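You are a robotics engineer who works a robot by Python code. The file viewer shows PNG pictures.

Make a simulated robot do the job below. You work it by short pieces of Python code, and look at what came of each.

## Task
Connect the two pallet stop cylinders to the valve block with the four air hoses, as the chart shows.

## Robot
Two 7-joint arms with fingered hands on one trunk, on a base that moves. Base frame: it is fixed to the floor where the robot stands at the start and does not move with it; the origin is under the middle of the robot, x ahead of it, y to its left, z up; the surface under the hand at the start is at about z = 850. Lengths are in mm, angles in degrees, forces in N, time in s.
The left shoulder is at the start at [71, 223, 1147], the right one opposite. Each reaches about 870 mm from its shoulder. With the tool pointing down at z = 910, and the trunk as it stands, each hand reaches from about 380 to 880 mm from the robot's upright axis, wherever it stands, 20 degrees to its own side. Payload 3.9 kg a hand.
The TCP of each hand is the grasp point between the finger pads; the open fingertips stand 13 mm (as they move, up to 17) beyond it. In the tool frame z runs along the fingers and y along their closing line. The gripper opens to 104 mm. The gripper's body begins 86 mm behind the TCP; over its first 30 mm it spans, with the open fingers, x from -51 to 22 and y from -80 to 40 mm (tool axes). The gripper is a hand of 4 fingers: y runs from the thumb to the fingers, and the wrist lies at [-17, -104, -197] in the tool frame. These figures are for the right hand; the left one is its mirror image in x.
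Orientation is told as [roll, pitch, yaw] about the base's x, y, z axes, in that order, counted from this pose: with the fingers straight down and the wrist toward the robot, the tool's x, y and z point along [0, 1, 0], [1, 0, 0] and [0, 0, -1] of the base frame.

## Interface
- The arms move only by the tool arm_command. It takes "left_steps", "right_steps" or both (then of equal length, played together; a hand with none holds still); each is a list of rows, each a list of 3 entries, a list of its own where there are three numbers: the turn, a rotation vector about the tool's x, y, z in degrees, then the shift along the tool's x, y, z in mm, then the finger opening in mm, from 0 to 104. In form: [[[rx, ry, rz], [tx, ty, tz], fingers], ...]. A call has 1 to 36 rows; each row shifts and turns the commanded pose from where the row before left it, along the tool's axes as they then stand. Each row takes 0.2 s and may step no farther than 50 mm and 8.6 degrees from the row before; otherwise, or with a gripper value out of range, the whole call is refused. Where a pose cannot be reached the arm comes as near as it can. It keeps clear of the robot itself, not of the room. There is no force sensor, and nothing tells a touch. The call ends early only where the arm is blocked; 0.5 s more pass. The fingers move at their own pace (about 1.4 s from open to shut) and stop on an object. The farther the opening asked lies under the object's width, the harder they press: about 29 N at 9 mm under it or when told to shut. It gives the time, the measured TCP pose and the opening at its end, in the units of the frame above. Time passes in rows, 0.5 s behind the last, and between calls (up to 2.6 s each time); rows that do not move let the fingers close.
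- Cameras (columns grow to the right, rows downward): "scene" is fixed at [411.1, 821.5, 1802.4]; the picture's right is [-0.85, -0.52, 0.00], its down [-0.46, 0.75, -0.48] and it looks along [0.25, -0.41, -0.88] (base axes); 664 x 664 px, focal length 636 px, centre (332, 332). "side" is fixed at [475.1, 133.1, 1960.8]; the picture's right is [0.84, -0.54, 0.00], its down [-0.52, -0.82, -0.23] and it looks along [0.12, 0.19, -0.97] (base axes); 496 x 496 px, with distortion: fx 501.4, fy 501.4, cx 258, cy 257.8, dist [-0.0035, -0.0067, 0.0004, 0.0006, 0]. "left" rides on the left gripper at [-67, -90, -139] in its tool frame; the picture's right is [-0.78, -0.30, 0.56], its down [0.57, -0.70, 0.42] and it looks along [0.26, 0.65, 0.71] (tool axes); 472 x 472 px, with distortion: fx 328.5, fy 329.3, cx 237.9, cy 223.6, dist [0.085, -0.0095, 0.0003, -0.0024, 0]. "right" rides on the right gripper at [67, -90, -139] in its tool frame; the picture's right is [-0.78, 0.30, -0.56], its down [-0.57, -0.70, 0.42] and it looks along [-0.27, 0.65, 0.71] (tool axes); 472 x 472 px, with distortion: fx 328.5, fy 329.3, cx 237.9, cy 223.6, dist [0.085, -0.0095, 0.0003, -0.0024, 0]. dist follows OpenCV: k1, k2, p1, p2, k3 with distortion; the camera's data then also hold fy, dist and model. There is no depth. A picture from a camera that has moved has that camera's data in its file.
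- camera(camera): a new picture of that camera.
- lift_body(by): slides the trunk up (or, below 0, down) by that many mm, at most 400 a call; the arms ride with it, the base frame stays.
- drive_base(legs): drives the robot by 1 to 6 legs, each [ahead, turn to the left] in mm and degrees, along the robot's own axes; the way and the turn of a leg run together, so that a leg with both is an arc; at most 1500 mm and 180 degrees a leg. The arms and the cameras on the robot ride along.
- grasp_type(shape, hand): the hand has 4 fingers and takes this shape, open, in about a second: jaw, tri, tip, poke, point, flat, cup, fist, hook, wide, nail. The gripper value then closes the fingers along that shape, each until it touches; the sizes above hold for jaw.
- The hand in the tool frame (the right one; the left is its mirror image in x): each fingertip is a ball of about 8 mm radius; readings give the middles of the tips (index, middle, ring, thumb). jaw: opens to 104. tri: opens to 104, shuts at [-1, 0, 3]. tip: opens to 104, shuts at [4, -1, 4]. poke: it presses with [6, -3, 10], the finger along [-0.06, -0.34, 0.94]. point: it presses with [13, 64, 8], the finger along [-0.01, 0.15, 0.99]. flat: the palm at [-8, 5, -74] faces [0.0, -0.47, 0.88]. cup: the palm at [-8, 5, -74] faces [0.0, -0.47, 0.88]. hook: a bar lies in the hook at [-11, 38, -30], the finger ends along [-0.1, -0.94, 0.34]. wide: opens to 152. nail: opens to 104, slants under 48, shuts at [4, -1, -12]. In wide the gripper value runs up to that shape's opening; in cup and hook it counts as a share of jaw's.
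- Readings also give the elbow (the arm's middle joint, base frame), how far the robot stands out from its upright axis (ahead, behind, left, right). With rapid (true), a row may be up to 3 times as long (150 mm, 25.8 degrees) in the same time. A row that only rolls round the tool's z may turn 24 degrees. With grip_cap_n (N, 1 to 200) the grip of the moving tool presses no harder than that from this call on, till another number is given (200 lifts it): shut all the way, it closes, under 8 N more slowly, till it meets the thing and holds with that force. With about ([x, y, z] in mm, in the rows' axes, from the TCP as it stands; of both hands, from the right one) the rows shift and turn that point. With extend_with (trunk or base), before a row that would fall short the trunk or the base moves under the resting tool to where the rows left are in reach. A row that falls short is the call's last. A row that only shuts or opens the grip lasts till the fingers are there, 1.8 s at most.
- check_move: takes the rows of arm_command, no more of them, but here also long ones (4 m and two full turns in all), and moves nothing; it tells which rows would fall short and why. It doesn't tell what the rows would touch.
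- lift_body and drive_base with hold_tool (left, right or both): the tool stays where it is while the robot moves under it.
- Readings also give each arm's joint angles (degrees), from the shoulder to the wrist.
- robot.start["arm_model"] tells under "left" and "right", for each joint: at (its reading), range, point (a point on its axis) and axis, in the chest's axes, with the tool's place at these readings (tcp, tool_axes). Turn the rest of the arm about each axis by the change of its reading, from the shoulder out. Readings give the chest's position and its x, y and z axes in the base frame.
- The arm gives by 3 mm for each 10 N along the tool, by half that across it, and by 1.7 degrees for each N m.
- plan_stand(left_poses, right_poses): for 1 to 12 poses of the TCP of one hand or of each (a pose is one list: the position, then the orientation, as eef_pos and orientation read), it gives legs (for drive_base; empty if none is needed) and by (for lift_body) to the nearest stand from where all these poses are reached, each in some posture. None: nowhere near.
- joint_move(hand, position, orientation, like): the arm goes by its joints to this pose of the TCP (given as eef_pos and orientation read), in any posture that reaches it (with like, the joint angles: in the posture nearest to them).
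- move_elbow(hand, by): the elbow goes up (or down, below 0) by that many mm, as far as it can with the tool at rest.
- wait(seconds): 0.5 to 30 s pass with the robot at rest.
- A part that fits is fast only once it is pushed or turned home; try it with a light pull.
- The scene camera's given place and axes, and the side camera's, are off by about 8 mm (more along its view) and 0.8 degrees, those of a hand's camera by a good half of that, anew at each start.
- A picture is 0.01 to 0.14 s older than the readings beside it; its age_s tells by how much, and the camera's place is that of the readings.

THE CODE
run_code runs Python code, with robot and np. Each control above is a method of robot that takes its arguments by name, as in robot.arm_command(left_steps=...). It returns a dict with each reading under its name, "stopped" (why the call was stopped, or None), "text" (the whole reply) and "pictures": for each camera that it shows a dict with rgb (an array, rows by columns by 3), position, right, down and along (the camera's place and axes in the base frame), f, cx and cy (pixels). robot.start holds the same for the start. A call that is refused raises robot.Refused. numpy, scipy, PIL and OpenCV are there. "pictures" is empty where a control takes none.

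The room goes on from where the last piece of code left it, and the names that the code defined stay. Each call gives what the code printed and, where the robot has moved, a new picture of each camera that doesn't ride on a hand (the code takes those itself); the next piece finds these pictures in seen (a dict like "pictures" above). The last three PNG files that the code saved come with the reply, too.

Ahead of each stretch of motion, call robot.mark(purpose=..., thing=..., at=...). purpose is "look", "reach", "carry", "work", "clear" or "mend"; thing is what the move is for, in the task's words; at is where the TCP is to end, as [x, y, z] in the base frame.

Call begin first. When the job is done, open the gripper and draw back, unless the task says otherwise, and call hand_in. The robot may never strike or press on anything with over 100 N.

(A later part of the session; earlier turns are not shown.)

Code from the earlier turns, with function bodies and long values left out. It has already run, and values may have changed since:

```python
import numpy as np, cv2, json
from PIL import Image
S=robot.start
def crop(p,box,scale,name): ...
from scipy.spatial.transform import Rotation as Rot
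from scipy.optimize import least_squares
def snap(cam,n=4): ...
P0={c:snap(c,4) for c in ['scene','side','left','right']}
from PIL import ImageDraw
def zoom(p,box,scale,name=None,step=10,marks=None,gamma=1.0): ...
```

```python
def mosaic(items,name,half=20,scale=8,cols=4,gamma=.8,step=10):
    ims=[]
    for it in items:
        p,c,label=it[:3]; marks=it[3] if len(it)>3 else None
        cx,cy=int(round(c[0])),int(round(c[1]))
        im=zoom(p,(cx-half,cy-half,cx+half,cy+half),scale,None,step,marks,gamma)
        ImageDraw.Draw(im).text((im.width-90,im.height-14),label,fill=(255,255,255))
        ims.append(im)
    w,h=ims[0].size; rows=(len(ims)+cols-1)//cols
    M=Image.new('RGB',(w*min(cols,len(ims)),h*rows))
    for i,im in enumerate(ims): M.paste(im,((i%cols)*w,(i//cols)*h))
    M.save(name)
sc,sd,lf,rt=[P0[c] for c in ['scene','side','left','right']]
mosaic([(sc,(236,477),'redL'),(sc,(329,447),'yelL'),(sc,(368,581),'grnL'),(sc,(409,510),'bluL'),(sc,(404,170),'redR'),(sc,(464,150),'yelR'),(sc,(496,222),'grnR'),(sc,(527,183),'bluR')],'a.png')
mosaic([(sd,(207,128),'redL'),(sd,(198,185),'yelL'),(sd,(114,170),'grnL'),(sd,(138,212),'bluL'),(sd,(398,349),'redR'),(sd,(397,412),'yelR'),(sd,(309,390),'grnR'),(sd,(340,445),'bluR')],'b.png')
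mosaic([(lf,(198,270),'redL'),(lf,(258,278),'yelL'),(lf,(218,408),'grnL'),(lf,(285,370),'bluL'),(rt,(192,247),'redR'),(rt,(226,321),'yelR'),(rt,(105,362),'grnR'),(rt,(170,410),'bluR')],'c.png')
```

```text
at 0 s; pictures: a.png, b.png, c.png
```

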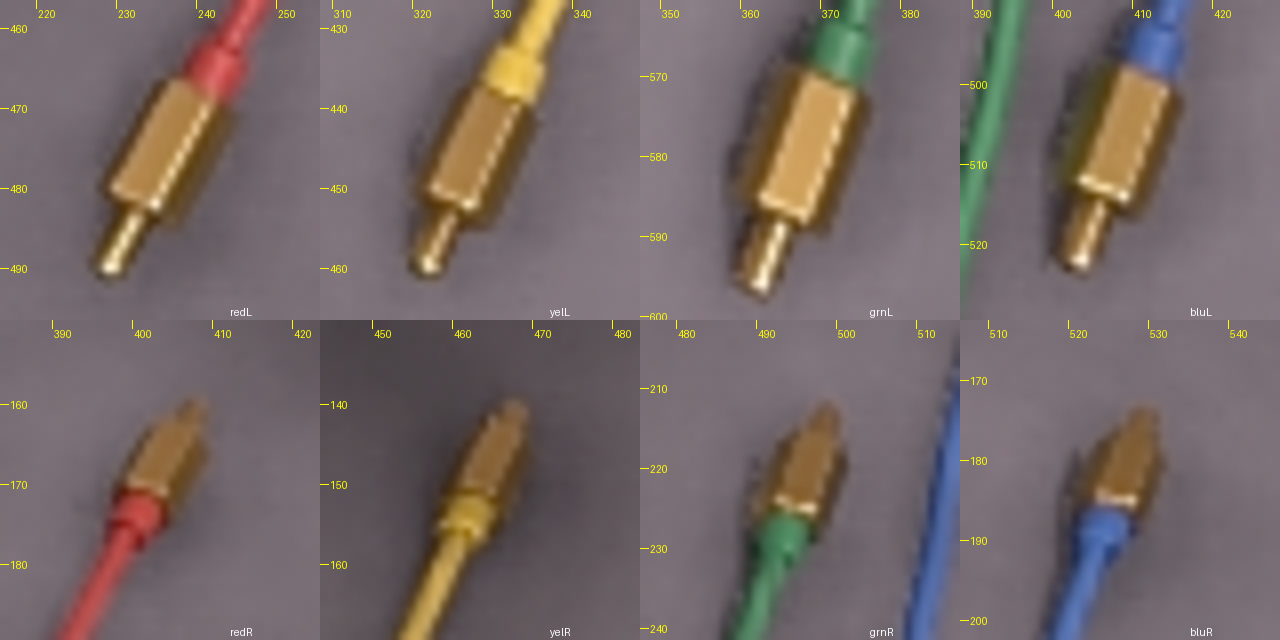

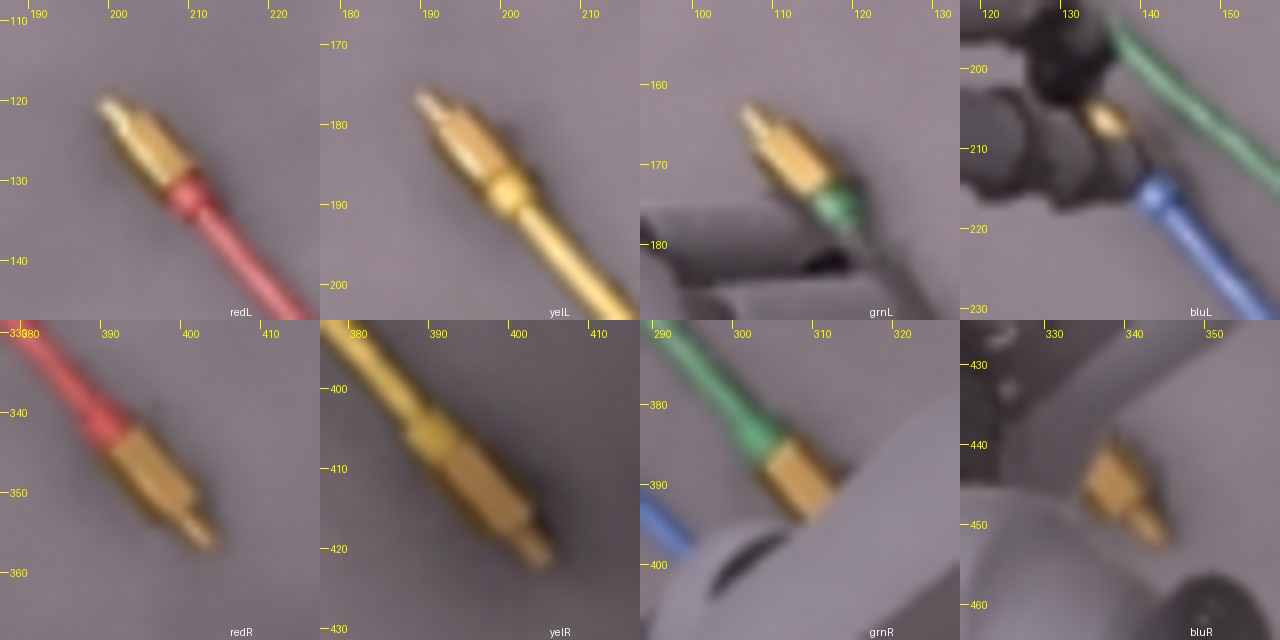

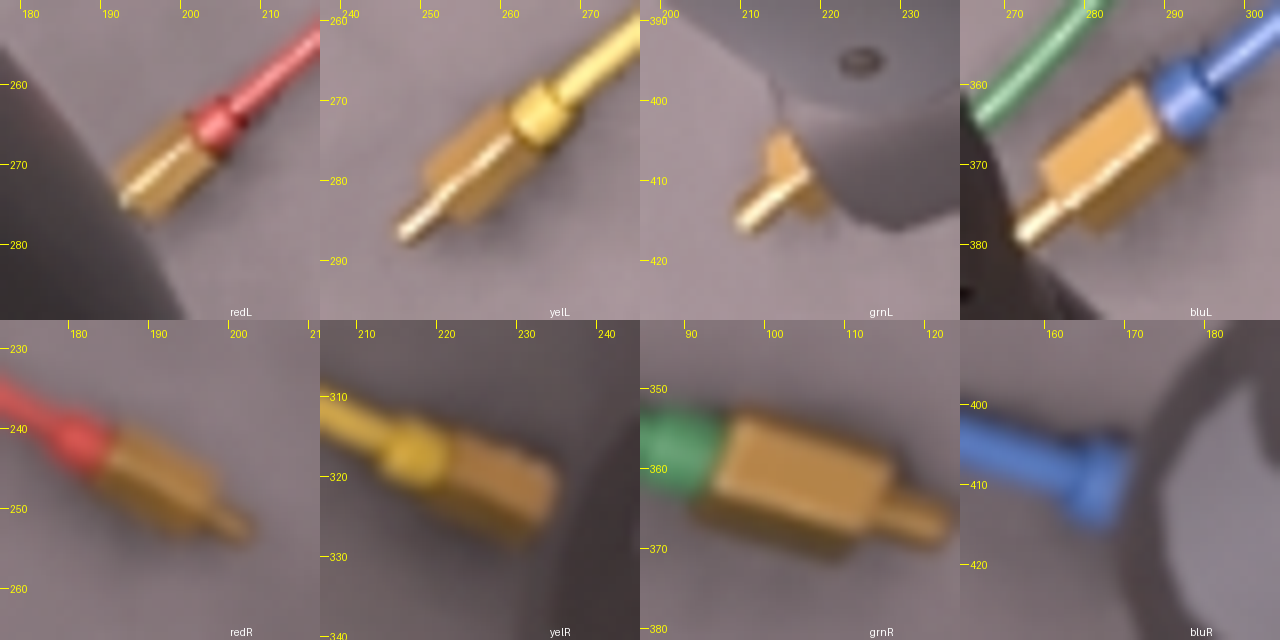

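```python
np.set_printoptions(precision=2,suppress=True,linewidth=160)
CAL={c:np.zeros(6) for c in ['scene','side','left','right']}
def campose(p,cal=None):
    c=(CAL if cal is None else cal)[p['cam']]
    R=np.array([p['right'],p['down'],p['along']]).T
    u,s,vt=np.linalg.svd(R); R=u@vt
    return np.array(p['position'])+R@c[:3], R@Rot.from_rotvec(np.radians(c[3:6])).as_matrix()
def proj(p,X,cal=None):
    t,R=campose(p,cal); X=np.asarray(X,float)
    q=(X-t)@R; x=q[...,0]/q[...,2]; y=q[...,1]/q[...,2]
    if 'dist' in p:
        k1,k2,p1,p2,k3=p['dist']; r2=x*x+y*y; f=1+k1*r2+k2*r2*r2+k3*r2**3
        x,y=x*f+2*p1*x*y+p2*(r2+2*x*x), y*f+p1*(r2+2*y*y)+2*p2*x*y
    return np.stack([p['f']*x+p['cx']-.5,p.get('fy',p['f'])*y+p['cy']-.5],-1)
def ray(p,uv,cal=None):
    t,R=campose(p,cal); uv=np.asarray(uv,float)
    K=np.array([[p['f'],0,p['cx']-.5],[0,p.get('fy',p['f']),p['cy']-.5],[0,0,1]])
    xy=cv2.undistortPointsIter(uv.reshape(-1,1,2),K,np.array(p.get('dist',np.zeros(5)),float),None,None,(cv2.TERM_CRITERIA_COUNT,30,0)).reshape(-1,2)
    d=np.c_[xy,np.ones(len(xy))]@R.T; d/=np.linalg.norm(d,axis=1)[:,None]
    return t,d.reshape(uv.shape[:-1]+(3,))
def onz(p,uv,z):
    t,d=ray(p,uv); return t+d*((z-t[2])/d[...,2])[...,None]
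def onplane(p,uv,X0,n):
    t,d=ray(p,uv); return t+d*(((np.array(X0)-t)@n)/(d@n))[...,None]
def tri(obs):
    A=np.zeros((3,3));b=np.zeros(3)
    for p,uv in obs:
        t,d=ray(p,uv); M=np.eye(3)-np.outer(d,d); A+=M;b+=M@t
    return np.linalg.solve(A,b)
OBS=[] # (name,pic,uv,sigma)
def add(p,s,**kw):
    for k,v in kw.items(): OBS.append((k,p,np.array(v,float),s))
add(sc,.35,btnA=(238,263),btnB=(264.6,219.9),P1=(253.6,306.1),P2=(266.25,284.5),P3=(278.4,263.6),P4=(290,243.4),RD=(180.4,383.2),RU=(196.2,413.6),ED=(335.8,125.6),EU=(335.5,171.9))
add(sc,.6,VFL=(242.75,305.75),VFR=(295.1,217.25),boltVL=(225.9,331.75),boltEL=(306.6,191.4))
add(sd,.35,btnA=(329.25,156.9),btnB=(359.1,188.6),P1=(308,171.9),P2=(321.6,186.4),P3=(335.5,201.5),P4=(349.9,216.9),RD=(250.75,88.25),RU=(251.4,115.25),ED=(426.75,275.6),EU=(409.6,285.5))
add(sd,.6,VFL=(302,155.75),VFR=(361.75,219.25),boltVR=(370.9,225.9),boltEL=(402.75,259.1),chBR=(435.1,216.3))
add(lf,.35,btnA=(240.9,106.1),btnB=(278.4,67.75),P1=(259.9,146.75),P2=(277.25,129.6),P3=(295.5,112.25),P4=(314.1,94),EU=(405.25,15.6))
add(lf,.6,VFL=(238.4,143.1),VFR=(316.1,66.25),boltVL=(247.1,164.6),boltEL=(370.1,43.25))
add(rt,.35,btnB=(61.5,22.4),P3=(23.7,65.7),P4=(58.8,87.9),ED=(206.4,127.1),EU=(174.2,169.3))
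add(rt,.6,VFR=(83.5,78.8),boltVR=(92.8,110.4),boltEL=(151.1,145.7),chBR=(181.1,62.6))
# hex centres
add(sc,.7,redL=(236.8,475.6),yelL=(328.3,445.8),grnL=(367.6,579),bluL=(408,506.5),redR=(403.6,167.8),yelR=(464.2,148),grnR=(495.9,221),bluR=(526.8,181.8))
add(sd,.7,redL=(205.6,126.4),yelL=(196.2,183),grnL=(112.8,169.7),redR=(396.4,348.6),yelR=(396.8,412.3))
add(lf,.7,redL=(197.5,270.2),yelL=(257.5,277.5),bluL=(283.7,368.8))
add(rt,.7,redR=(190.6,246.7),yelR=(227,321),grnR=(104,362.3))
PT={}
def BA(extra=None,verbose=True):
    names=sorted({o[0] for o in OBS if sum(q[0]==o[0] for q in OBS)>1})
    cams=list(CAL)
    X0=np.array([PT[n] if n in PT else tri([(o[1],o[2]) for o in OBS if o[0]==n]) for n in names])
    idx={n:i for i,n in enumerate(names)}
    groups={}
    for o in OBS:
        if o[0] in idx: groups.setdefault(id(o[1]),[]).append(o)
    G=[(g[0][1],np.array([idx[o[0]] for o in g]),np.array([o[2] for o in g]),np.array([o[3] for o in g])[:,None]) for g in groups.values()]
    pri={'scene':[5,5,8,.5,.5,.5],'side':[5,5,8,.5,.5,.5],'left':[3,3,4,.3,.3,.3],'right':[3,3,4,.3,.3,.3]}
    def f(x):
        cal={c:x[6*i:6*i+6] for i,c in enumerate(cams)}; X=x[24:].reshape(-1,3)
        r=[((proj(p,X[ii],cal)-uv)/s).ravel() for p,ii,uv,s in G]
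        r+= [cal[c]/pri[c] for c in cams]
        if extra: r.append(np.array(extra({n:X[i] for n,i in idx.items()},cal)).ravel())
        return np.concatenate(r)
    s=least_squares(f,np.r_[np.concatenate([CAL[c] for c in cams]),X0.ravel()],loss='soft_l1',f_scale=2)
    cov=np.linalg.inv(s.jac.T@s.jac); sg=np.sqrt(np.diag(cov))
    for i,c in enumerate(cams): CAL[c]=s.x[6*i:6*i+6].copy(); print(c,CAL[c],sg[6*i:6*i+6])
    for n,i in idx.items():
        PT[n]=s.x[24+3*i:27+3*i].copy()
        if verbose: print(n,PT[n],sg[24+3*i:27+3*i],[(o[1]['cam'],round(float(np.linalg.norm(proj(o[1],PT[n])-o[2])),1)) for o in OBS if o[0]==n])
def ex(P,cal):
    r=[(P[n][2]-P['redL'][2])/.5 for n in ['yelL','grnL','bluL','redR','yelR','grnR']]
    r+=[(P[n][2]-P['P1'][2])/.2 for n in ['P2','P3','P4']]
    r+=list((P['ED']-P['EU'])[:2]/.3)+list((P['RD']-P['RU'])[:2]/.3)+[(P['ED']-P['RD'])[2]/.3,(P['EU']-P['RU'])[2]/.3]
    return r
BA(ex)
```

```text
scene [-6.08  4.23  3.51  0.01 -0.18 -0.02] [4.23 3.55 5.22 0.16 0.2  0.21]
side [ 1.52  4.33  4.09 -0.52 -0.    0.17] [3.79 4.04 5.03 0.21 0.2  0.21]
left [ 0.57 -0.57 -5.37  0.16  0.09  0.29] [2.46 2.53 2.97 0.24 0.2  0.17]
right [-0.44 -1.05 -0.13  0.31 -0.14 -0.26] [2.47 2.59 3.04 0.27 0.22 0.18]
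ED [850.93 105.76 993.38] [4.77 3.08 4.52] [('scene', 0.1), ('side', 0.1), ('right', 0.2)]
EU [850.97 105.71 878.14] [4.78 3.1  5.36] [('scene', 0.1), ('side', 0.1), ('left', 0.1), ('right', 0.1)]
P1 [806.24 438.46 896.21] [4.47 2.83 5.18] [('scene', 0.0), ('side', 0.1), ('left', 0.1)]
P2 [812.48 392.83 896.23] [4.5  2.72 5.18] [('scene', 0.1), ('side', 0.1), ('left', 0.2)]
P3 [818.57 346.96 896.21] [4.53 2.66 5.18] [('scene', 0.1), ('side', 0.0), ('left', 0.1), ('right', 0.1)]
P4 [824.9  301.09 896.2 ] [4.57 2.64 5.18] [('scene', 0.1), ('side', 0.3), ('left', 0.1), ('right', 0.1)]
RD [779.4  634.3  993.38] [4.36 3.67 4.52] [('scene', 0.1), ('side', 0.1)]
RU [779.39 634.31 878.12] [4.38 3.68 5.36] [('scene', 0.1), ('side', 0.2)]
VFL [803.23 464.56 938.02] [4.5  2.94 5.07] [('scene', 0.2), ('side', 0.1), ('left', 0.3)]
VFR [828.94 275.54 937.53] [4.6  2.65 4.93] [('scene', 0.3), ('side', 0.3), ('left', 0.2), ('right', 0.1)]
bluL [435.42 583.38 856.71] [3.05 3.37 5.62] [('scene', 0.3), ('left', 0.3)]
boltEL [881.32 161.15 858.51] [5.19 3.06 5.76] [('scene', 0.2), ('side', 0.3), ('left', 0.1), ('right', 0.2)]
boltVL [834.78 486.68 856.33] [4.98 3.19 6.03] [('scene', 0.1), ('left', 0.1)]
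boltVR [865.69 263.65 857.75] [5.48 2.96 6.56] [('side', 0.2), ('right', 0.1)]
btnA [838.82 419.84 972.46] [4.59 2.78 4.68] [('scene', 0.1), ('side', 0.1), ('left', 0.1)]
btnB [851.3  328.07 972.02] [4.64 2.65 4.66] [('scene', 0.2), ('side', 0.1), ('left', 0.2), ('right', 0.1)]
chBR [939.32 193.47 990.  ] [5.64 3.01 5.08] [('side', 0.3), ('right', 0.2)]
grnL [436.33 700.87 856.78] [3.27 4.12 5.63] [('scene', 0.0), ('side', 0.1)]
grnR [544.9   37.22 856.8 ] [3.28 3.24 5.63] [('scene', 0.2), ('right', 0.1)]
redL [676.47 677.53 856.77] [4.07 4.04 5.61] [('scene', 0.4), ('side', 0.4), ('left', 0.4)]
redR [752.61  10.27 856.68] [4.47 3.65 5.63] [('scene', 0.4), ('side', 0.6), ('right', 0.3)]
yelL [583.82 566.24 856.8 ] [3.49 3.29 5.62] [('scene', 0.3), ('side', 0.4), ('left', 0.4)]
yelR [675.17 -98.37 856.74] [4.08 4.31 5.64] [('scene', 0.3), ('side', 0.2), ('right', 0.4)]
at 0 s; pictures: none, as the robot has not moved
```

```python
def topview(p,z,xr=(-400,1100),yr=(-450,1050),s=.7):
    xs=np.arange(xr[1],xr[0],-1/s); ys=np.arange(yr[1],yr[0],-1/s)
    X,Y=np.meshgrid(xs,ys,indexing='ij')
    uv=proj(p,np.stack([X,Y,np.full_like(X,z)],-1)).astype(np.float32)
    im=Image.fromarray(cv2.remap(p['rgb'],uv[...,0],uv[...,1],cv2.INTER_CUBIC))
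    d=ImageDraw.Draw(im); st=100 if (xr[1]-xr[0])>300 else 20
    for x in range(int(np.ceil(xr[0]/st))*st,int(xr[1]),st):
        d.line([(0,(xr[1]-x)*s),(10,(xr[1]-x)*s)],fill=(255,255,0)); d.text((12,(xr[1]-x)*s-5),str(x),fill=(255,255,0))
    for y in range(int(np.ceil(yr[0]/st))*st,int(yr[1]),st):
        d.line([((yr[1]-y)*s,0),((yr[1]-y)*s,10)],fill=(255,255,0)); d.text(((yr[1]-y)*s-8,12),str(y),fill=(255,255,0))
    return im
topview(sc,853).save('a.png'); topview(sd,853).save('b.png')
print('table edge',onz(sc,[(588,152),(418,662),(0,549),(297,64),(0,490)],850))
print('table edge side',onz(sd,[(39,146),(236,388),(243,0)],850))
for z in (200,300,400): print(z,onz(sc,[(525,470),(578,380),(545,525),(655,560),(574,467)],z), onz(sd,[(78,472),(180,400),(205,410),(235,470),(175,429)],z))
print('estop',tri([(sc,(574,467)),(sd,(175,429))]))
print('chart BL',tri([(sd,(310,86)),(lf,(170,137))]),'TL',tri([(sc,(43,177)),(lf,(33,10))]))
print('red head rear', tri([(sc,(125,383.5)),(sd,(237.3,33.3))]),tri([(sc,(175.5,306.5)),(sd,(276,74.3))]),tri([(sc,(150,296)),(sd,(291.3,63))]),tri([(sc,(182,323.5)),(sd,(276,86.5))]))
print('rear cap', tri([(sc,(160.7,394.4)),(sd,(240,67.5))]),tri([(sc,(187,350.5)),(sd,(262,90))]))
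print('exit cap', tri([(sc,(327,122.6)),(sd,(420,258))]),tri([(sc,(343.3,96.6)),(sd,(446,285.5))]))
print('bluR',onz(sc,(526.8,181.8),856.8))
```

```text
table edge [[ 461.58 -222.87  850.  ]
 [ 328.24  754.35  850.  ]
 [ 904.76  939.67  850.  ]
 [1098.04 -137.62  850.  ]
 [ 966.85  878.56  850.  ]]
table edge side [[316.73 853.1  850.  ]
 [416.72 125.72 850.  ]
 [942.95 933.1  850.  ]]
200 [[ 239.29  176.96  200.  ]
 [ 215.79 -131.3   200.  ]
 [ 142.83  278.52  200.  ]
 [-112.39  217.8   200.  ]
 [ 135.67  104.36  200.  ]] [[-195.88  176.18  200.  ]
 [ 202.56  191.97  200.  ]
 [ 256.89  118.89  200.  ]
 [ 241.72  -95.31  200.  ]
 [ 140.96  120.77  200.  ]]
300 [[250.3  217.62 300.  ]
 [228.28 -71.34 300.  ]
 [159.88 312.82 300.  ]
 [-79.36 255.9  300.  ]
 [153.17 149.57 300.  ]] [[-157.7   173.52  300.  ]
 [ 218.05  188.42  300.  ]
 [ 269.29  119.49  300.  ]
 [ 254.99  -82.5   300.  ]
 [ 159.96  121.27  300.  ]]
400 [[261.32 258.28 400.  ]
 [240.76 -11.38 400.  ]
 [176.93 347.12 400.  ]
 [-46.32 294.01 400.  ]
 [170.67 194.77 400.  ]] [[-119.51  170.87  400.  ]
 [ 233.55  184.86  400.  ]
 [ 281.69  120.1   400.  ]
 [ 268.25  -69.7   400.  ]
 [ 178.96  121.77  400.  ]]
estop [144.83 120.85 235.72]
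chart BL [888.28 569.87 994.27] TL [ 945.56  578.62 1256.96]
red head rear [ 788.04  694.34 1098.48] [ 802.83  578.14 1098.62] [ 840.91  582.77 1098.41] [ 804.56  578.53 1053.6 ]
rear cap [ 775.45  668.66 1028.18] [ 785.52  599.87 1028.69]
exit cap [ 846.3   140.82 1030.67] [ 856.14   72.16 1028.85]
bluR [533.96 -80.93 856.8 ]
at 0 s; pictures: a.png, b.png
```

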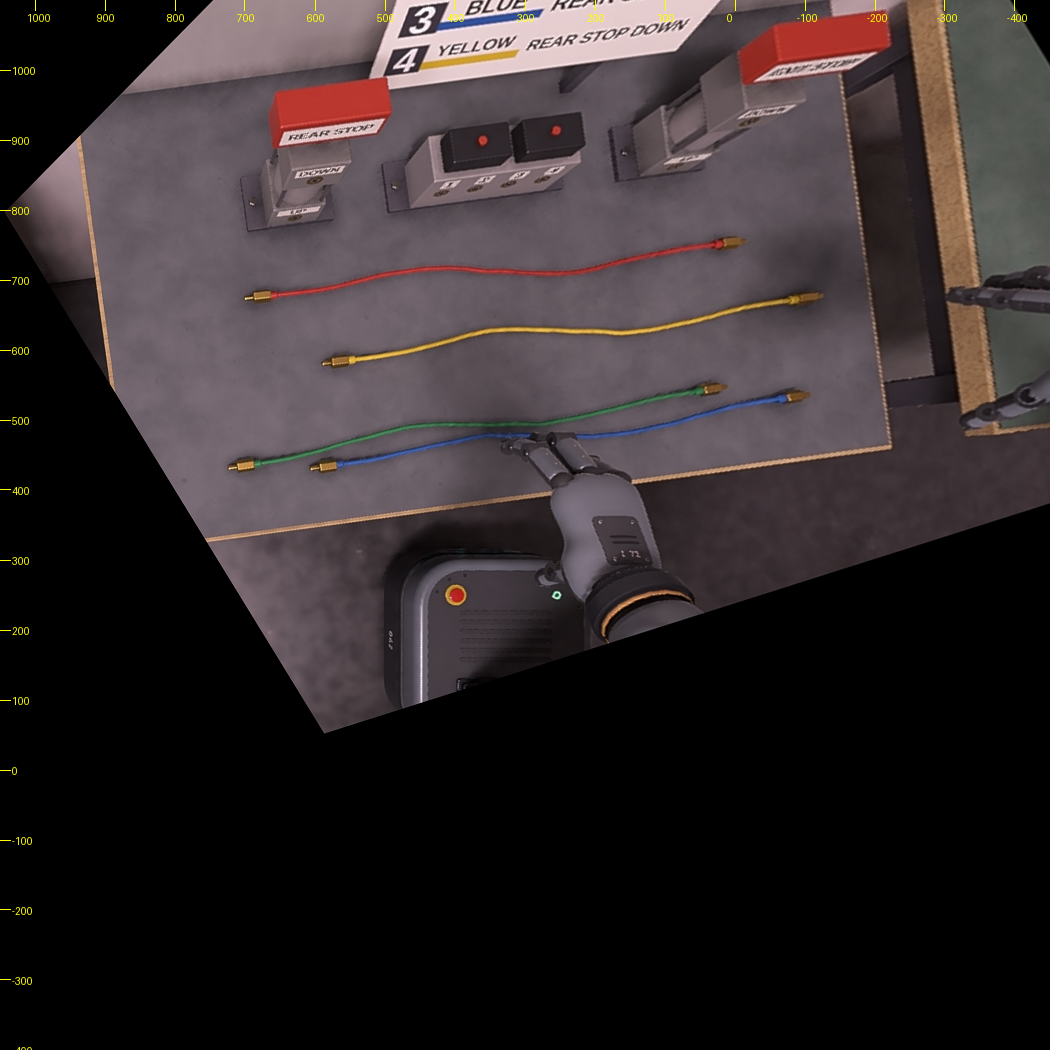

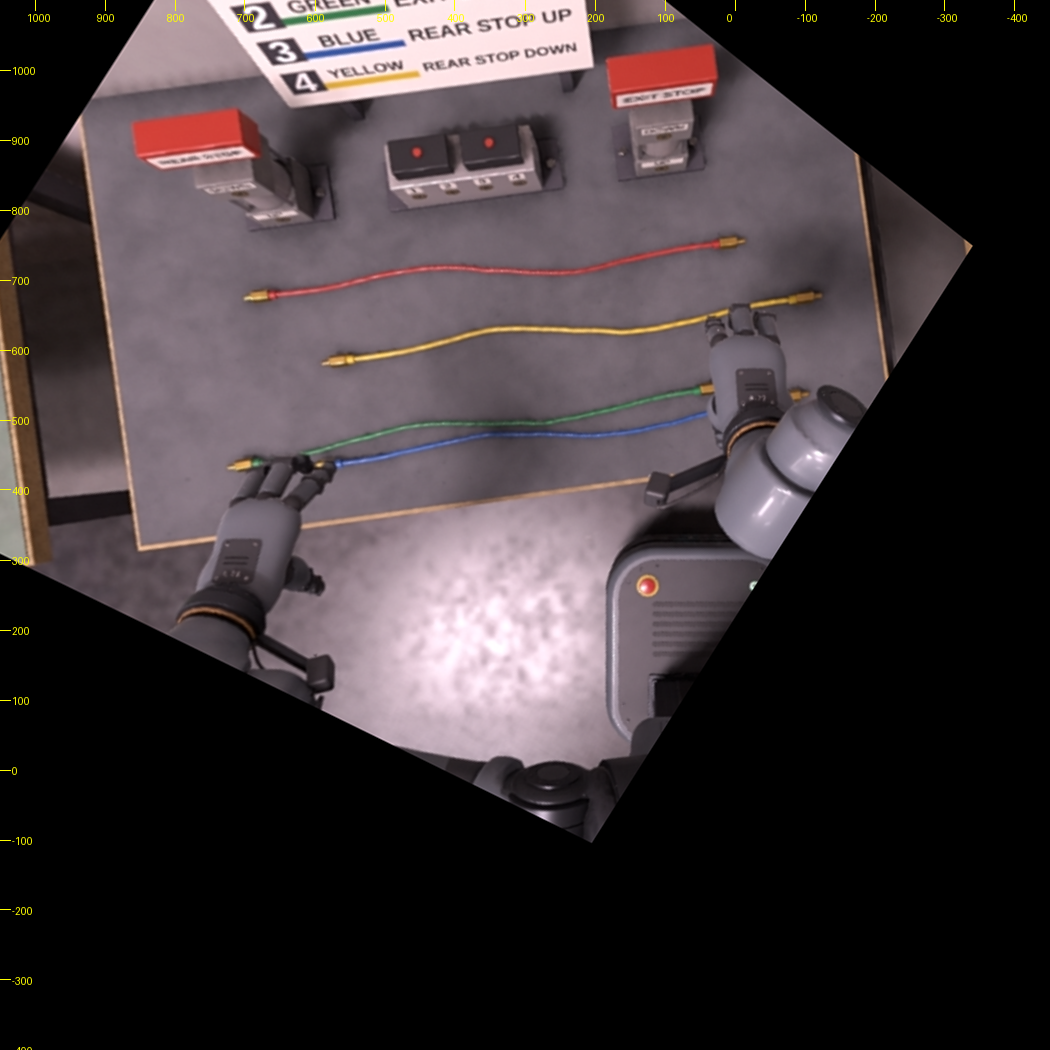

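```python
AM=S['arm_model']
R0=np.array([[0,1,0],[1,0,0],[0,0,-1.]]).T
def ori2R(o): return Rot.from_euler('xyz',o,degrees=True).as_matrix()@R0
def R2ori(R): return Rot.from_matrix(R@R0.T).as_euler('xyz',degrees=True)
def rotv(v): return Rot.from_rotvec(np.radians(v)).as_matrix()
def rod(a,t):
    K=np.array([[0,-a[2],a[1]],[a[2],0,-a[0]],[-a[1],a[0],0]]); return np.eye(3)+np.sin(t)*K+(1-np.cos(t))*K@K
MD={h:dict(at=np.array(m['at']),rng=np.array(m['range']),pt=np.array(m['point']),ax=np.array(m['axis'])/np.linalg.norm(m['axis'],axis=1)[:,None],tcp=np.array(m['tcp']),R=np.array(m['tool_axes']).T) for h,m in AM.items()}
def fk(h,q):
    m=MD[h]; R=np.eye(3); t=np.zeros(3); P=[];A=[]
    for i in range(7):
        P.append(R@m['pt'][i]+t); A.append(R@m['ax'][i])
        Ri=rod(m['ax'][i],np.radians(q[i]-m['at'][i])); t=t+R@(m['pt'][i]-Ri@m['pt'][i]); R=R@Ri
    return R@m['tcp']+t,R@m['R'],np.array(P),np.array(A)
def ik(h,p,R,q0,it=60,center=.05):
    m=MD[h]; q=np.array(q0,float); lo,hi=m['rng'].T; mid=(lo+hi)/2; half=(hi-lo)/2
    for k in range(it):
        x,Rx,P,A=fk(h,q); e=np.r_[(p-x)/300,Rot.from_matrix(R@Rx.T).as_rotvec()]
        J=np.r_[np.cross(A,x-P).T/300,A.T]
        Ji=J.T@np.linalg.inv(J@J.T+1e-3*np.eye(6))
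        u=(q-mid)/half; g=-u**5*(center*3 if k<it-8 else 0)
        dq=Ji@e+(np.eye(7)-np.linalg.pinv(J)@J)@g
        dq*=min(1,.4/max(1e-9,np.abs(dq).max())); q=np.clip(q+np.degrees(dq),lo,hi)
    x,Rx,P,A=fk(h,q)
    return q,np.linalg.norm(p-x)+np.degrees(np.linalg.norm(Rot.from_matrix(R@Rx.T).as_rotvec()))*3,np.minimum(q-lo,hi-q).min(),P
TH=7.74; nn=np.array([np.cos(np.radians(TH)),np.sin(np.radians(TH)),0]); ll=np.array([-nn[1],nn[0],0]); ez=np.array([0,0,1.])
def T(n,l,z): return nn*n+ll*l+ez*z
def toT(p): p=np.asarray(p); return np.stack([p@nn,p@ll,p[...,2]],-1)
def gripR(h,head,t):
    # plug points along heading 'head' (deg), index side toward the plug's tip, hand leaned back by t
    a=np.array([np.cos(np.radians(head)),np.sin(np.radians(head)),0]); c,s=np.cos(np.radians(t)),np.sin(np.radians(t))
    z=a*s-ez*c; x=(a*c+ez*s)*(1 if h=='right' else -1)
    return np.array([x,np.cross(z,x),z]).T
PT['bluR']=onz(sc,(526.8,181.8),856.8)
for k in ['P1','P2','P3','P4','RU','RD','EU','ED','redL','yelL','grnL','bluL','redR','yelR','grnR','bluR']: print(k,toT(PT[k]))
def targets(h,t):
    if h=='left': pk=['yelR','bluR','grnR','redR']; po=['P4','P3','EU','ED']; hd=TH-90
    else: pk=['redL','grnL','bluL','yelL']; po=['P1','P2','RU','RD']; hd=TH+90
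    return [(k,PT[k],gripR(h,hd,t)) for k in pk]+[(k,PT[k]-15*nn,gripR(h,TH,t)) for k in po]
def evalstand(h,t,n0,l0,hd,zc,q0=None,pr=False):
    B=T(n0,l0,zc); Rb=rotv([0,0,TH+hd]); out=[]
    q=np.array([40,30,0,70,0,0,0.]) if q0 is None else q0
    for k,p,R in targets(h,t):
        q,e,mg,P=ik(h,Rb.T@(p-B),Rb.T@R,q,40); out.append((e,mg))
        if pr: print(k,q.round(0),round(e,1),round(mg),'elbow',toT(Rb@P[3]+B).round(0))
    out=np.array(out); return out[:,0].max(),out[:,1].min()
import time; t0=time.time()
print(evalstand('left',25,200,257,-50,1250,S['left_joint angles'],True)); print(time.time()-t0)
print(evalstand('right',25,200,257,50,1250,S['right_joint angles'],True))
```

```text
P1 [857.95 325.88 896.21]
P2 [857.98 279.83 896.23]
P3 [857.84 233.56 896.21]
P4 [857.93 187.25 896.2 ]
RU [857.72 523.56 878.12]
RD [857.73 523.55 993.38]
EU [857.45  -9.86 878.14]
ED [857.42  -9.8  993.38]
redL [761.55 580.25 856.77]
yelL [654.76 482.45 856.8 ]
grnL [526.74 635.72 856.78]
bluL [510.02 519.43 856.71]
redR [747.13 -91.18 856.68]
yelR [ 655.77 -188.41  856.74]
grnR [544.94 -36.51 856.8 ]
bluR [ 518.19 -152.1   856.8 ]
yelR [ 27.  17. -48.  85. -11. -78. 114.] 0.0 37 elbow [ 557.  256. 1009.]
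bluR [ 10.   3. -51.  94. -32. -86. 112.] 0.0 26 elbow [452. 284. 968.]
grnR [-12.  10. -46. 115. -40. -79. 102.] 0.0 29 elbow [410. 399. 964.]
redR [ 10.  14. -23.  95. -16. -69.  90.] 0.0 37 elbow [509. 322. 975.]
P4 [  17.  -11.   22.   91.  -60. -101.  122.] 0.0 12 elbow [447. 232. 983.]
P3 [ 13. -11.  25.  97. -59. -98. 118.] 0.0 12 elbow [437. 250. 976.]
EU [  48.  -12.   31.   45.  -66. -100.  147.] 0.0 11 elbow [ 499.  125. 1069.]
ED [  55.  -17.   39.   58.  -77. -107.  133.] 0.0 6 elbow [ 485.   99. 1096.]
(np.float64(5.150701949515523e-13), np.float64(6.10725311737723))
0.5114471912384033
redL [  65.   63.  -88.   97. -148.   58.  -46.] 0.0 16 elbow [ 713.  207. 1228.]
grnL [  90.   26. -110.  100. -135.   77.  -12.] 0.0 29 elbow [ 626.  396. 1266.]
bluL [ 100.   24. -123.  120. -135.   79.   12.] 0.0 24 elbow [ 607.  410. 1306.]
yelL [  87.   62. -121.  124. -155.   69.  -12.] 0.0 9 elbow [ 709.  239. 1298.]
P1 [  75.   75. -104.   91. -109.   90.    5.] 0.0 25 elbow [ 715.  166. 1283.]
P2 [  71.   83. -101.   98. -113.   90.    4.] 0.0 25 elbow [ 708.  124. 1287.]
RU [  78.   36. -104.   45. -100.   94.   -5.] 0.0 21 elbow [ 665.  344. 1223.]
RD [  93.   45. -110.   58.  -92.  100.   -5.] 0.0 15 elbow [ 678.  324. 1306.]
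(np.float64(4.552311273999655e-13), np.float64(8.764867307630368))
at 0 s; pictures: none, as the robot has not moved
```

```python
def ikpen(h,p,R,q0,it=40): return ik(h,p,R,q0,it,center=.1)
res=[]
t0=time.time()
seedL=np.array([50,50,40,70,0,-40,0.])
for n0 in (130,200):
  for l0 in (-50,50,150,257):
    for hd in (-70,-45,-20,0):
      for zc in (1250,1380):
        B=T(n0,l0,zc); Rb=rotv([0,0,TH+hd]); q=seedL; o=[]
        for k,p,R in targets('left',25):
            q,e,mg,P=ikpen('left',Rb.T@(p-B),Rb.T@R,q,25); o.append((e,mg,abs(q[5]),q[3]))
        o=np.array(o); res.append((n0,l0,hd,zc,o[:,0].max(),o[:,1].min(),o[:,2].max(),o[:,3].min()))
res=np.array(res); ok=res[res[:,4]<1]; print(ok[np.argsort(-ok[:,5])][:30]); print(time.time()-t0)
```

```text
[[ 130.    150.    -70.   1380.      0.     18.92   83.83   53.23]
 [ 130.    257.    -70.   1250.      0.     18.6    92.22   54.14]
 [ 130.    -50.    -20.   1380.      0.     16.4    90.36   27.18]
 [ 130.     50.    -45.   1380.      0.     15.58   90.55   47.32]
 [ 200.    -50.    -20.   1380.      0.     14.06   96.84   54.17]
 [ 130.    257.    -70.   1380.      0.     13.85   87.94   19.22]
 [ 130.    -50.    -45.   1380.      0.     13.67   87.34   62.68]
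 [ 200.    257.    -70.   1380.      0.     12.47   92.75   45.72]
 [ 200.     50.    -45.   1380.      0.     12.14   98.24   65.21]
 [ 130.    150.    -45.   1250.      0.     11.18   99.97   50.7 ]
 [ 200.    150.    -70.   1380.      0.     10.83   93.27   69.42]
 [ 130.     50.    -20.   1250.      0.     10.38  103.69   35.77]
 [ 130.    -50.      0.   1250.      0.     10.18  101.83   17.79]
 [ 200.     50.    -20.   1380.      0.     10.12  100.37   28.59]
 [ 200.    257.    -70.   1250.      0.     10.02   97.44   69.82]
 [ 200.    150.    -45.   1380.      0.      9.77  100.12   42.88]
 [ 130.    -50.    -20.   1250.      0.      9.38  101.17   58.64]
 [ 200.    -50.    -45.   1380.      0.      8.21   94.35   78.41]
 [ 130.    150.    -45.   1380.      0.      7.98   96.45    9.98]
 [ 130.     50.    -45.   1250.      0.      7.91   98.15   71.21]
 [ 130.    150.    -70.   1250.      0.      7.88   91.13   75.77]
 [ 200.    150.    -70.   1250.      0.      7.13   96.69   89.71]
 [ 200.     50.    -45.   1250.      0.      6.15  105.73   85.86]
 [ 200.    -50.      0.   1250.      0.      5.92  109.08   52.91]
 [ 200.    150.    -45.   1250.      0.      5.71  108.24   67.63]
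 [ 200.    257.    -45.   1250.      0.      5.67  107.74   35.17]
 [ 200.     50.    -70.   1380.      0.      5.55   92.01   82.8 ]
 [ 130.     50.    -70.   1380.      0.      5.37   81.29   68.03]
 [ 200.    -50.    -20.   1250.      0.      5.32  106.89   76.58]
 [ 200.     50.    -20.   1250.      0.      4.11  110.89   58.97]]
9.114468097686768
at 0 s; pictures: none, as the robot has not moved
```

```python
robot.mark(purpose='reach',thing='yellow air hose, right end',at=[675,-98,860])
r=robot.grasp_type(shape='tip',hand='left'); print(r['text'])
LAST=r
p=snap('left',2); zoom(p,(0,0,472,472),2,'a.png',step=50,gamma=.7)
p=snap('scene',2); zoom(p,(440,270,664,430),5,'b.png',gamma=.7)
p=snap('side',2); zoom(p,(0,150,170,290),5,'c.png',gamma=.7)
```

```text
time_s: 0.9
left_eef_pos: [382.8, 457.3, 1180.6]
left_orientation: [0.0, -0.1, 0.1]
left_gripper_width: 98.3
left_shape: tip
left_fingertips: [[-12.3, 58.2, 3.3], [10.6, -2.8, -41.6], [30.4, -7.3, -49.8], [0.1, -60.1, 0.9]]
left_joint angles: [2.6, 70.9, 53.0, 125.0, 85.8, -112.7, 21.3]
left_elbow: [94.6, 504.0, 1074.3]
right_eef_pos: [530.2, 47.5, 1170.0]
right_orientation: [0.0, 0.0, 0.0]
right_gripper_width: 103.7
right_shape: jaw
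right_fingertips: [[12.0, 59.5, 3.1], [-11.1, 60.2, 3.1], [-34.7, 59.4, 0.3], [0.9, -59.9, 0.7]]
right_joint angles: [104.3, 43.5, -60.7, 88.0, -104.7, 95.1, -115.1]
right_elbow: [351.9, -290.6, 1280.3]
trunk travel left (down, up): [-600.0, 340.0]
robot x, y, heading: [-1.2, 0.2, 0.0]
stands out: [609.0, 235.0, 573.0, 361.0]
chest position: [0.5, 0.1, 1147.5]
chest axes: [[1.0, 0.0, -0.0001], [0.0, 1.0, -0.0001], [0.0001, 0.0001, 1.0]]
left noise 1.7481286285609656
scene noise 1.0804115375125276
side noise 1.1497198096809071
at 1 s; pictures: scene, side, a.png, b.png, c.png
```

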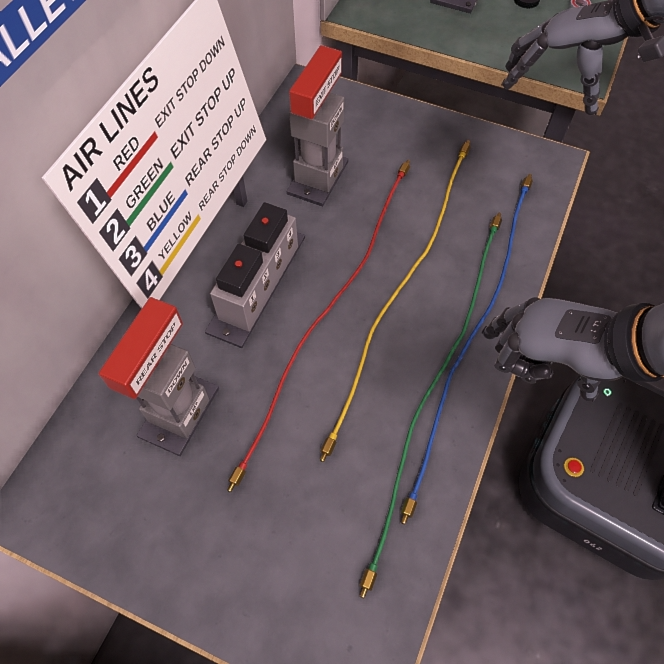

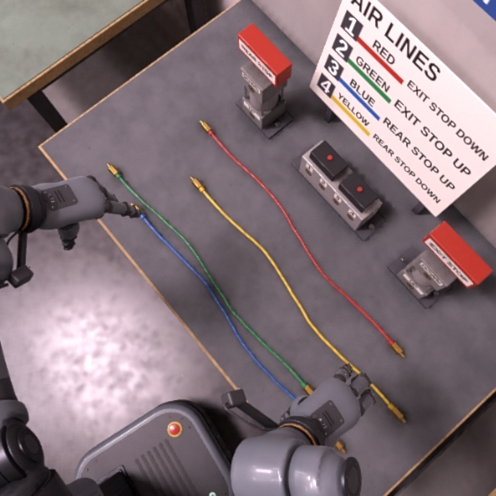

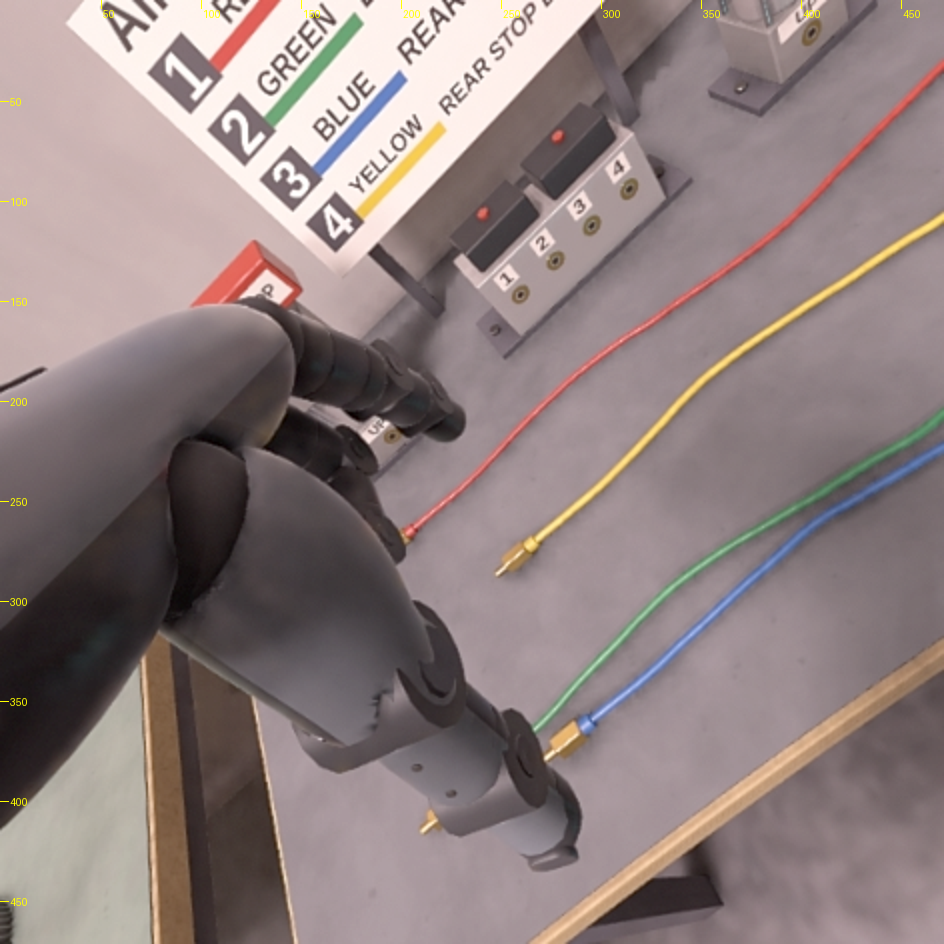

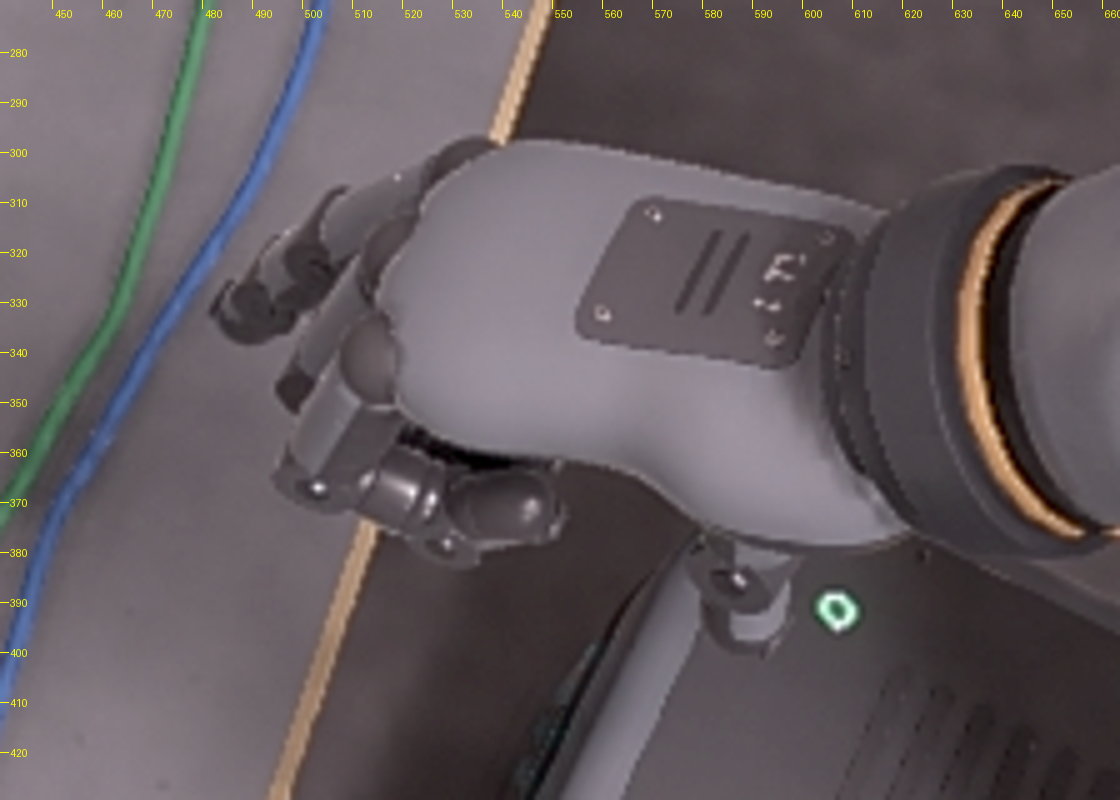

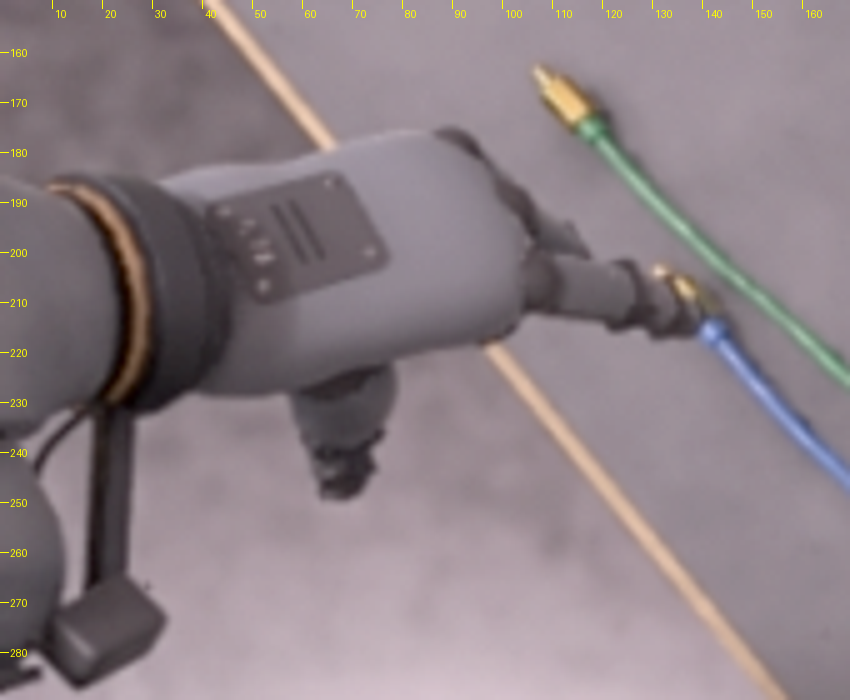

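```python
p=snap('scene',1)
for uv in [(503,367),(529,379),(498,347)]:
    X=onplane(p,uv,[0,457.3+(42 if uv[1]>360 else 18),0],np.array([0,1.,0])); print('knuckle',(X-np.array(LAST['left_eef_pos']))@R0)
PSI=13.5
def gripR(h,head,t,psi=None,roll=0,pitch=0):
    psi=PSI if psi is None else psi
    a=np.array([np.cos(np.radians(head)),np.sin(np.radians(head)),0]); c,s=np.cos(np.radians(t)),np.sin(np.radians(t))
    z=a*s-ez*c; sg=(1 if h=='right' else -1); x=(a*c+ez*s)*sg
    G=np.array([x,np.cross(z,x),z]).T   # y of G = tip-to-tip line
    return G@rotv([0,0,sg*psi])
Rg=gripR('right',0,0); print(Rg@np.array([7.7,32,0])); Rg=gripR('left',0,0); print(Rg@np.array([-7.7,32,0]))
def selfmotion(h,p,R,q0,n=60,step=6):
    q,e,mg,P=ik(h,p,R,q0,60); 
    if e>1: return []
    lo,hi=MD[h]['rng'].T; out=[(q,P)]
    for sg in (1,-1):
        qq=q.copy(); prev=None
        for k in range(n):
            x,Rx,P,A=fk(h,qq); J=np.r_[np.cross(A,x-P).T/300,A.T]; v=np.linalg.svd(J)[2][-1]
            if prev is None: v=v*sg
            elif v@prev<0: v=-v
            prev=v; qq=qq+v*step
            for _ in range(2):
                x,Rx,P,A=fk(h,qq); e=np.r_[(p-x)/300,Rot.from_matrix(R@Rx.T).as_rotvec()]; J=np.r_[np.cross(A,x-P).T/300,A.T]; qq=qq+np.degrees(np.linalg.pinv(J)@e)
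            if (qq<lo).any() or (qq>hi).any(): break
            out.append((qq.copy(),P))
    return out
def score(h,q):
    lo,hi=MD[h]['rng'].T; lo=lo.copy(); lo[1]=-10; lo[3]=10
    return np.minimum(q-lo,hi-q).min()
def beststand(h,n0,l0,hd,zc,t=35,pr=False):
    B=T(n0,l0,zc); Rb=rotv([0,0,TH+hd]); out=[]; q=np.array([80,50,90,80,110,-80,0.])*(1 if h=='left' else np.array([1,1,-1,1,-1,-1,-1]))
    for k,p,R in targets(h,t):
        sm=selfmotion(h,Rb.T@(p-B),Rb.T@R,q,25,10)
        sm=[s for s in sm if s[1][3][2]+zc>1020]
        if not sm: return -99,0
        q,P=max(sm,key=lambda s:score(h,s[0])); out.append((score(h,q),abs(q[5])))
        if pr: print(k,q.round(0),round(score(h,q)),'elbow',toT(Rb@P[3]+B).round(0))
    out=np.array(out); return out[:,0].min(),out[:,1].max()
t0=time.time(); res=[]
for n0 in (80,150):
  for l0,hd in ((-150,0),(-50,-20),(-50,-40),(50,-40),(50,-60),(150,-60),(150,-80),(257,-70),(257,-90)):
      for zc in (1150,1250,1350):
        res.append((n0,l0,hd,zc,*beststand('left',n0,l0,hd,zc)))
res=np.array(res); print(res[np.argsort(-res[:,4])][:30]); print(time.time()-t0)
```

```text
scene noise 0.0
knuckle [ 42.    29.4  -27.47]
knuckle [ 42.     1.59 -29.98]
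knuckle [ 18.    43.48 -17.85]
[  0.02 -32.91   0.  ]
[ 0.02 32.91  0.  ]
[[  80.    257.    -90.   1350.     12.84   72.94]
 [  80.    257.    -90.   1250.     12.59   78.21]
 [  80.    -50.    -20.   1250.     11.85  103.15]
 [  80.     50.    -40.   1250.     11.34  103.66]
 [  80.   -150.      0.   1250.     11.27   96.31]
 [  80.    -50.    -40.   1250.     11.18  102.58]
 [ 150.   -150.      0.   1250.      9.    104.34]
 [ 150.   -150.      0.   1350.      8.11   96.49]
 [  80.   -150.      0.   1150.      7.7   102.43]
 [ 150.    -50.    -20.   1250.      6.29  108.71]
 [  80.    257.    -70.   1150.      1.67   92.96]
 [ 150.     50.    -40.   1250.     -9.81  106.77]
 [  80.    -50.    -40.   1150.    -99.      0.  ]
 [  80.    -50.    -20.   1150.    -99.      0.  ]
 [  80.    -50.    -20.   1350.    -99.      0.  ]
 [  80.    -50.    -40.   1350.    -99.      0.  ]
 [  80.    150.    -60.   1150.    -99.      0.  ]
 [  80.     50.    -60.   1350.    -99.      0.  ]
 [  80.     50.    -60.   1250.    -99.      0.  ]
 [  80.     50.    -60.   1150.    -99.      0.  ]
 [  80.     50.    -40.   1350.    -99.      0.  ]
 [  80.     50.    -40.   1150.    -99.      0.  ]
 [  80.    150.    -80.   1150.    -99.      0.  ]
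 [  80.    150.    -60.   1250.    -99.      0.  ]
 [  80.    257.    -70.   1350.    -99.      0.  ]
 [  80.    257.    -70.   1250.    -99.      0.  ]
 [  80.    150.    -80.   1350.    -99.      0.  ]
 [  80.    150.    -80.   1250.    -99.      0.  ]
 [  80.    150.    -60.   1350.    -99.      0.  ]
 [  80.    257.    -90.   1150.    -99.      0.  ]]
12.677935361862183
at 1 s; pictures: none, as the robot has not moved
```

```python
r=robot.arm_command(left_steps=[[[0,0,0],[0,0,0],30]]); print(r['text']); LAST=r
p=snap('left',2); Rl=ori2R(r['left_orientation']); pl=np.array(r['left_eef_pos'])
tips=np.array(r['left_fingertips']); mid=(tips[0]+tips[3])/2
mk=[proj(p,pl+Rl@t) for t in tips]+[proj(p,pl+Rl@(mid+d*np.array([s*np.cos(np.radians(t)),0,np.sin(np.radians(t))]))) for s,t in((-1,30),(1,45)) for d in (0,13,26)]
zoom(p,(100,130,400,430),3.5,'a.png',step=50,gamma=.7,marks=mk)
zoom(snap('scene',2),(440,270,664,430),5,'b.png',gamma=.7)
```

```text
time_s: 3.0
left_eef_pos: [382.9, 457.4, 1180.6]
left_orientation: [0.0, -0.1, 0.1]
left_gripper_width: 26.4
left_shape: tip
left_fingertips: [[-9.3, 19.4, 3.8], [11.3, -4.2, -46.2], [29.6, -6.5, -54.8], [0.3, -22.3, 2.7]]
left_joint angles: [2.6, 70.9, 53.0, 125.0, 85.8, -112.7, 21.3]
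left_elbow: [94.6, 504.0, 1074.3]
right_eef_pos: [530.2, 47.5, 1170.0]
right_orientation: [0.0, 0.0, 0.0]
right_gripper_width: 103.7
right_shape: jaw
right_fingertips: [[12.0, 59.5, 3.1], [-11.1, 60.2, 3.1], [-34.7, 59.4, 0.3], [0.9, -59.9, 0.7]]
right_joint angles: [104.3, 43.5, -60.7, 88.0, -104.7, 95.1, -115.1]
right_elbow: [351.9, -290.6, 1280.3]
left joints allow a turn about the tool's z of: [100.0, -70.0]
trunk travel left (down, up): [-600.0, 340.0]
robot x, y, heading: [-1.2, 0.2, 0.0]
stands out: [609.0, 235.0, 573.0, 361.0]
chest position: [0.6, 0.1, 1147.5]
chest axes: [[1.0, 0.0, -0.0001], [0.0, 1.0, -0.0002], [0.0001, 0.0002, 1.0]]
left noise 1.1949139081074114
scene noise 1.0822558382667637
at 3 s; pictures: scene, side, a.png, b.png
```

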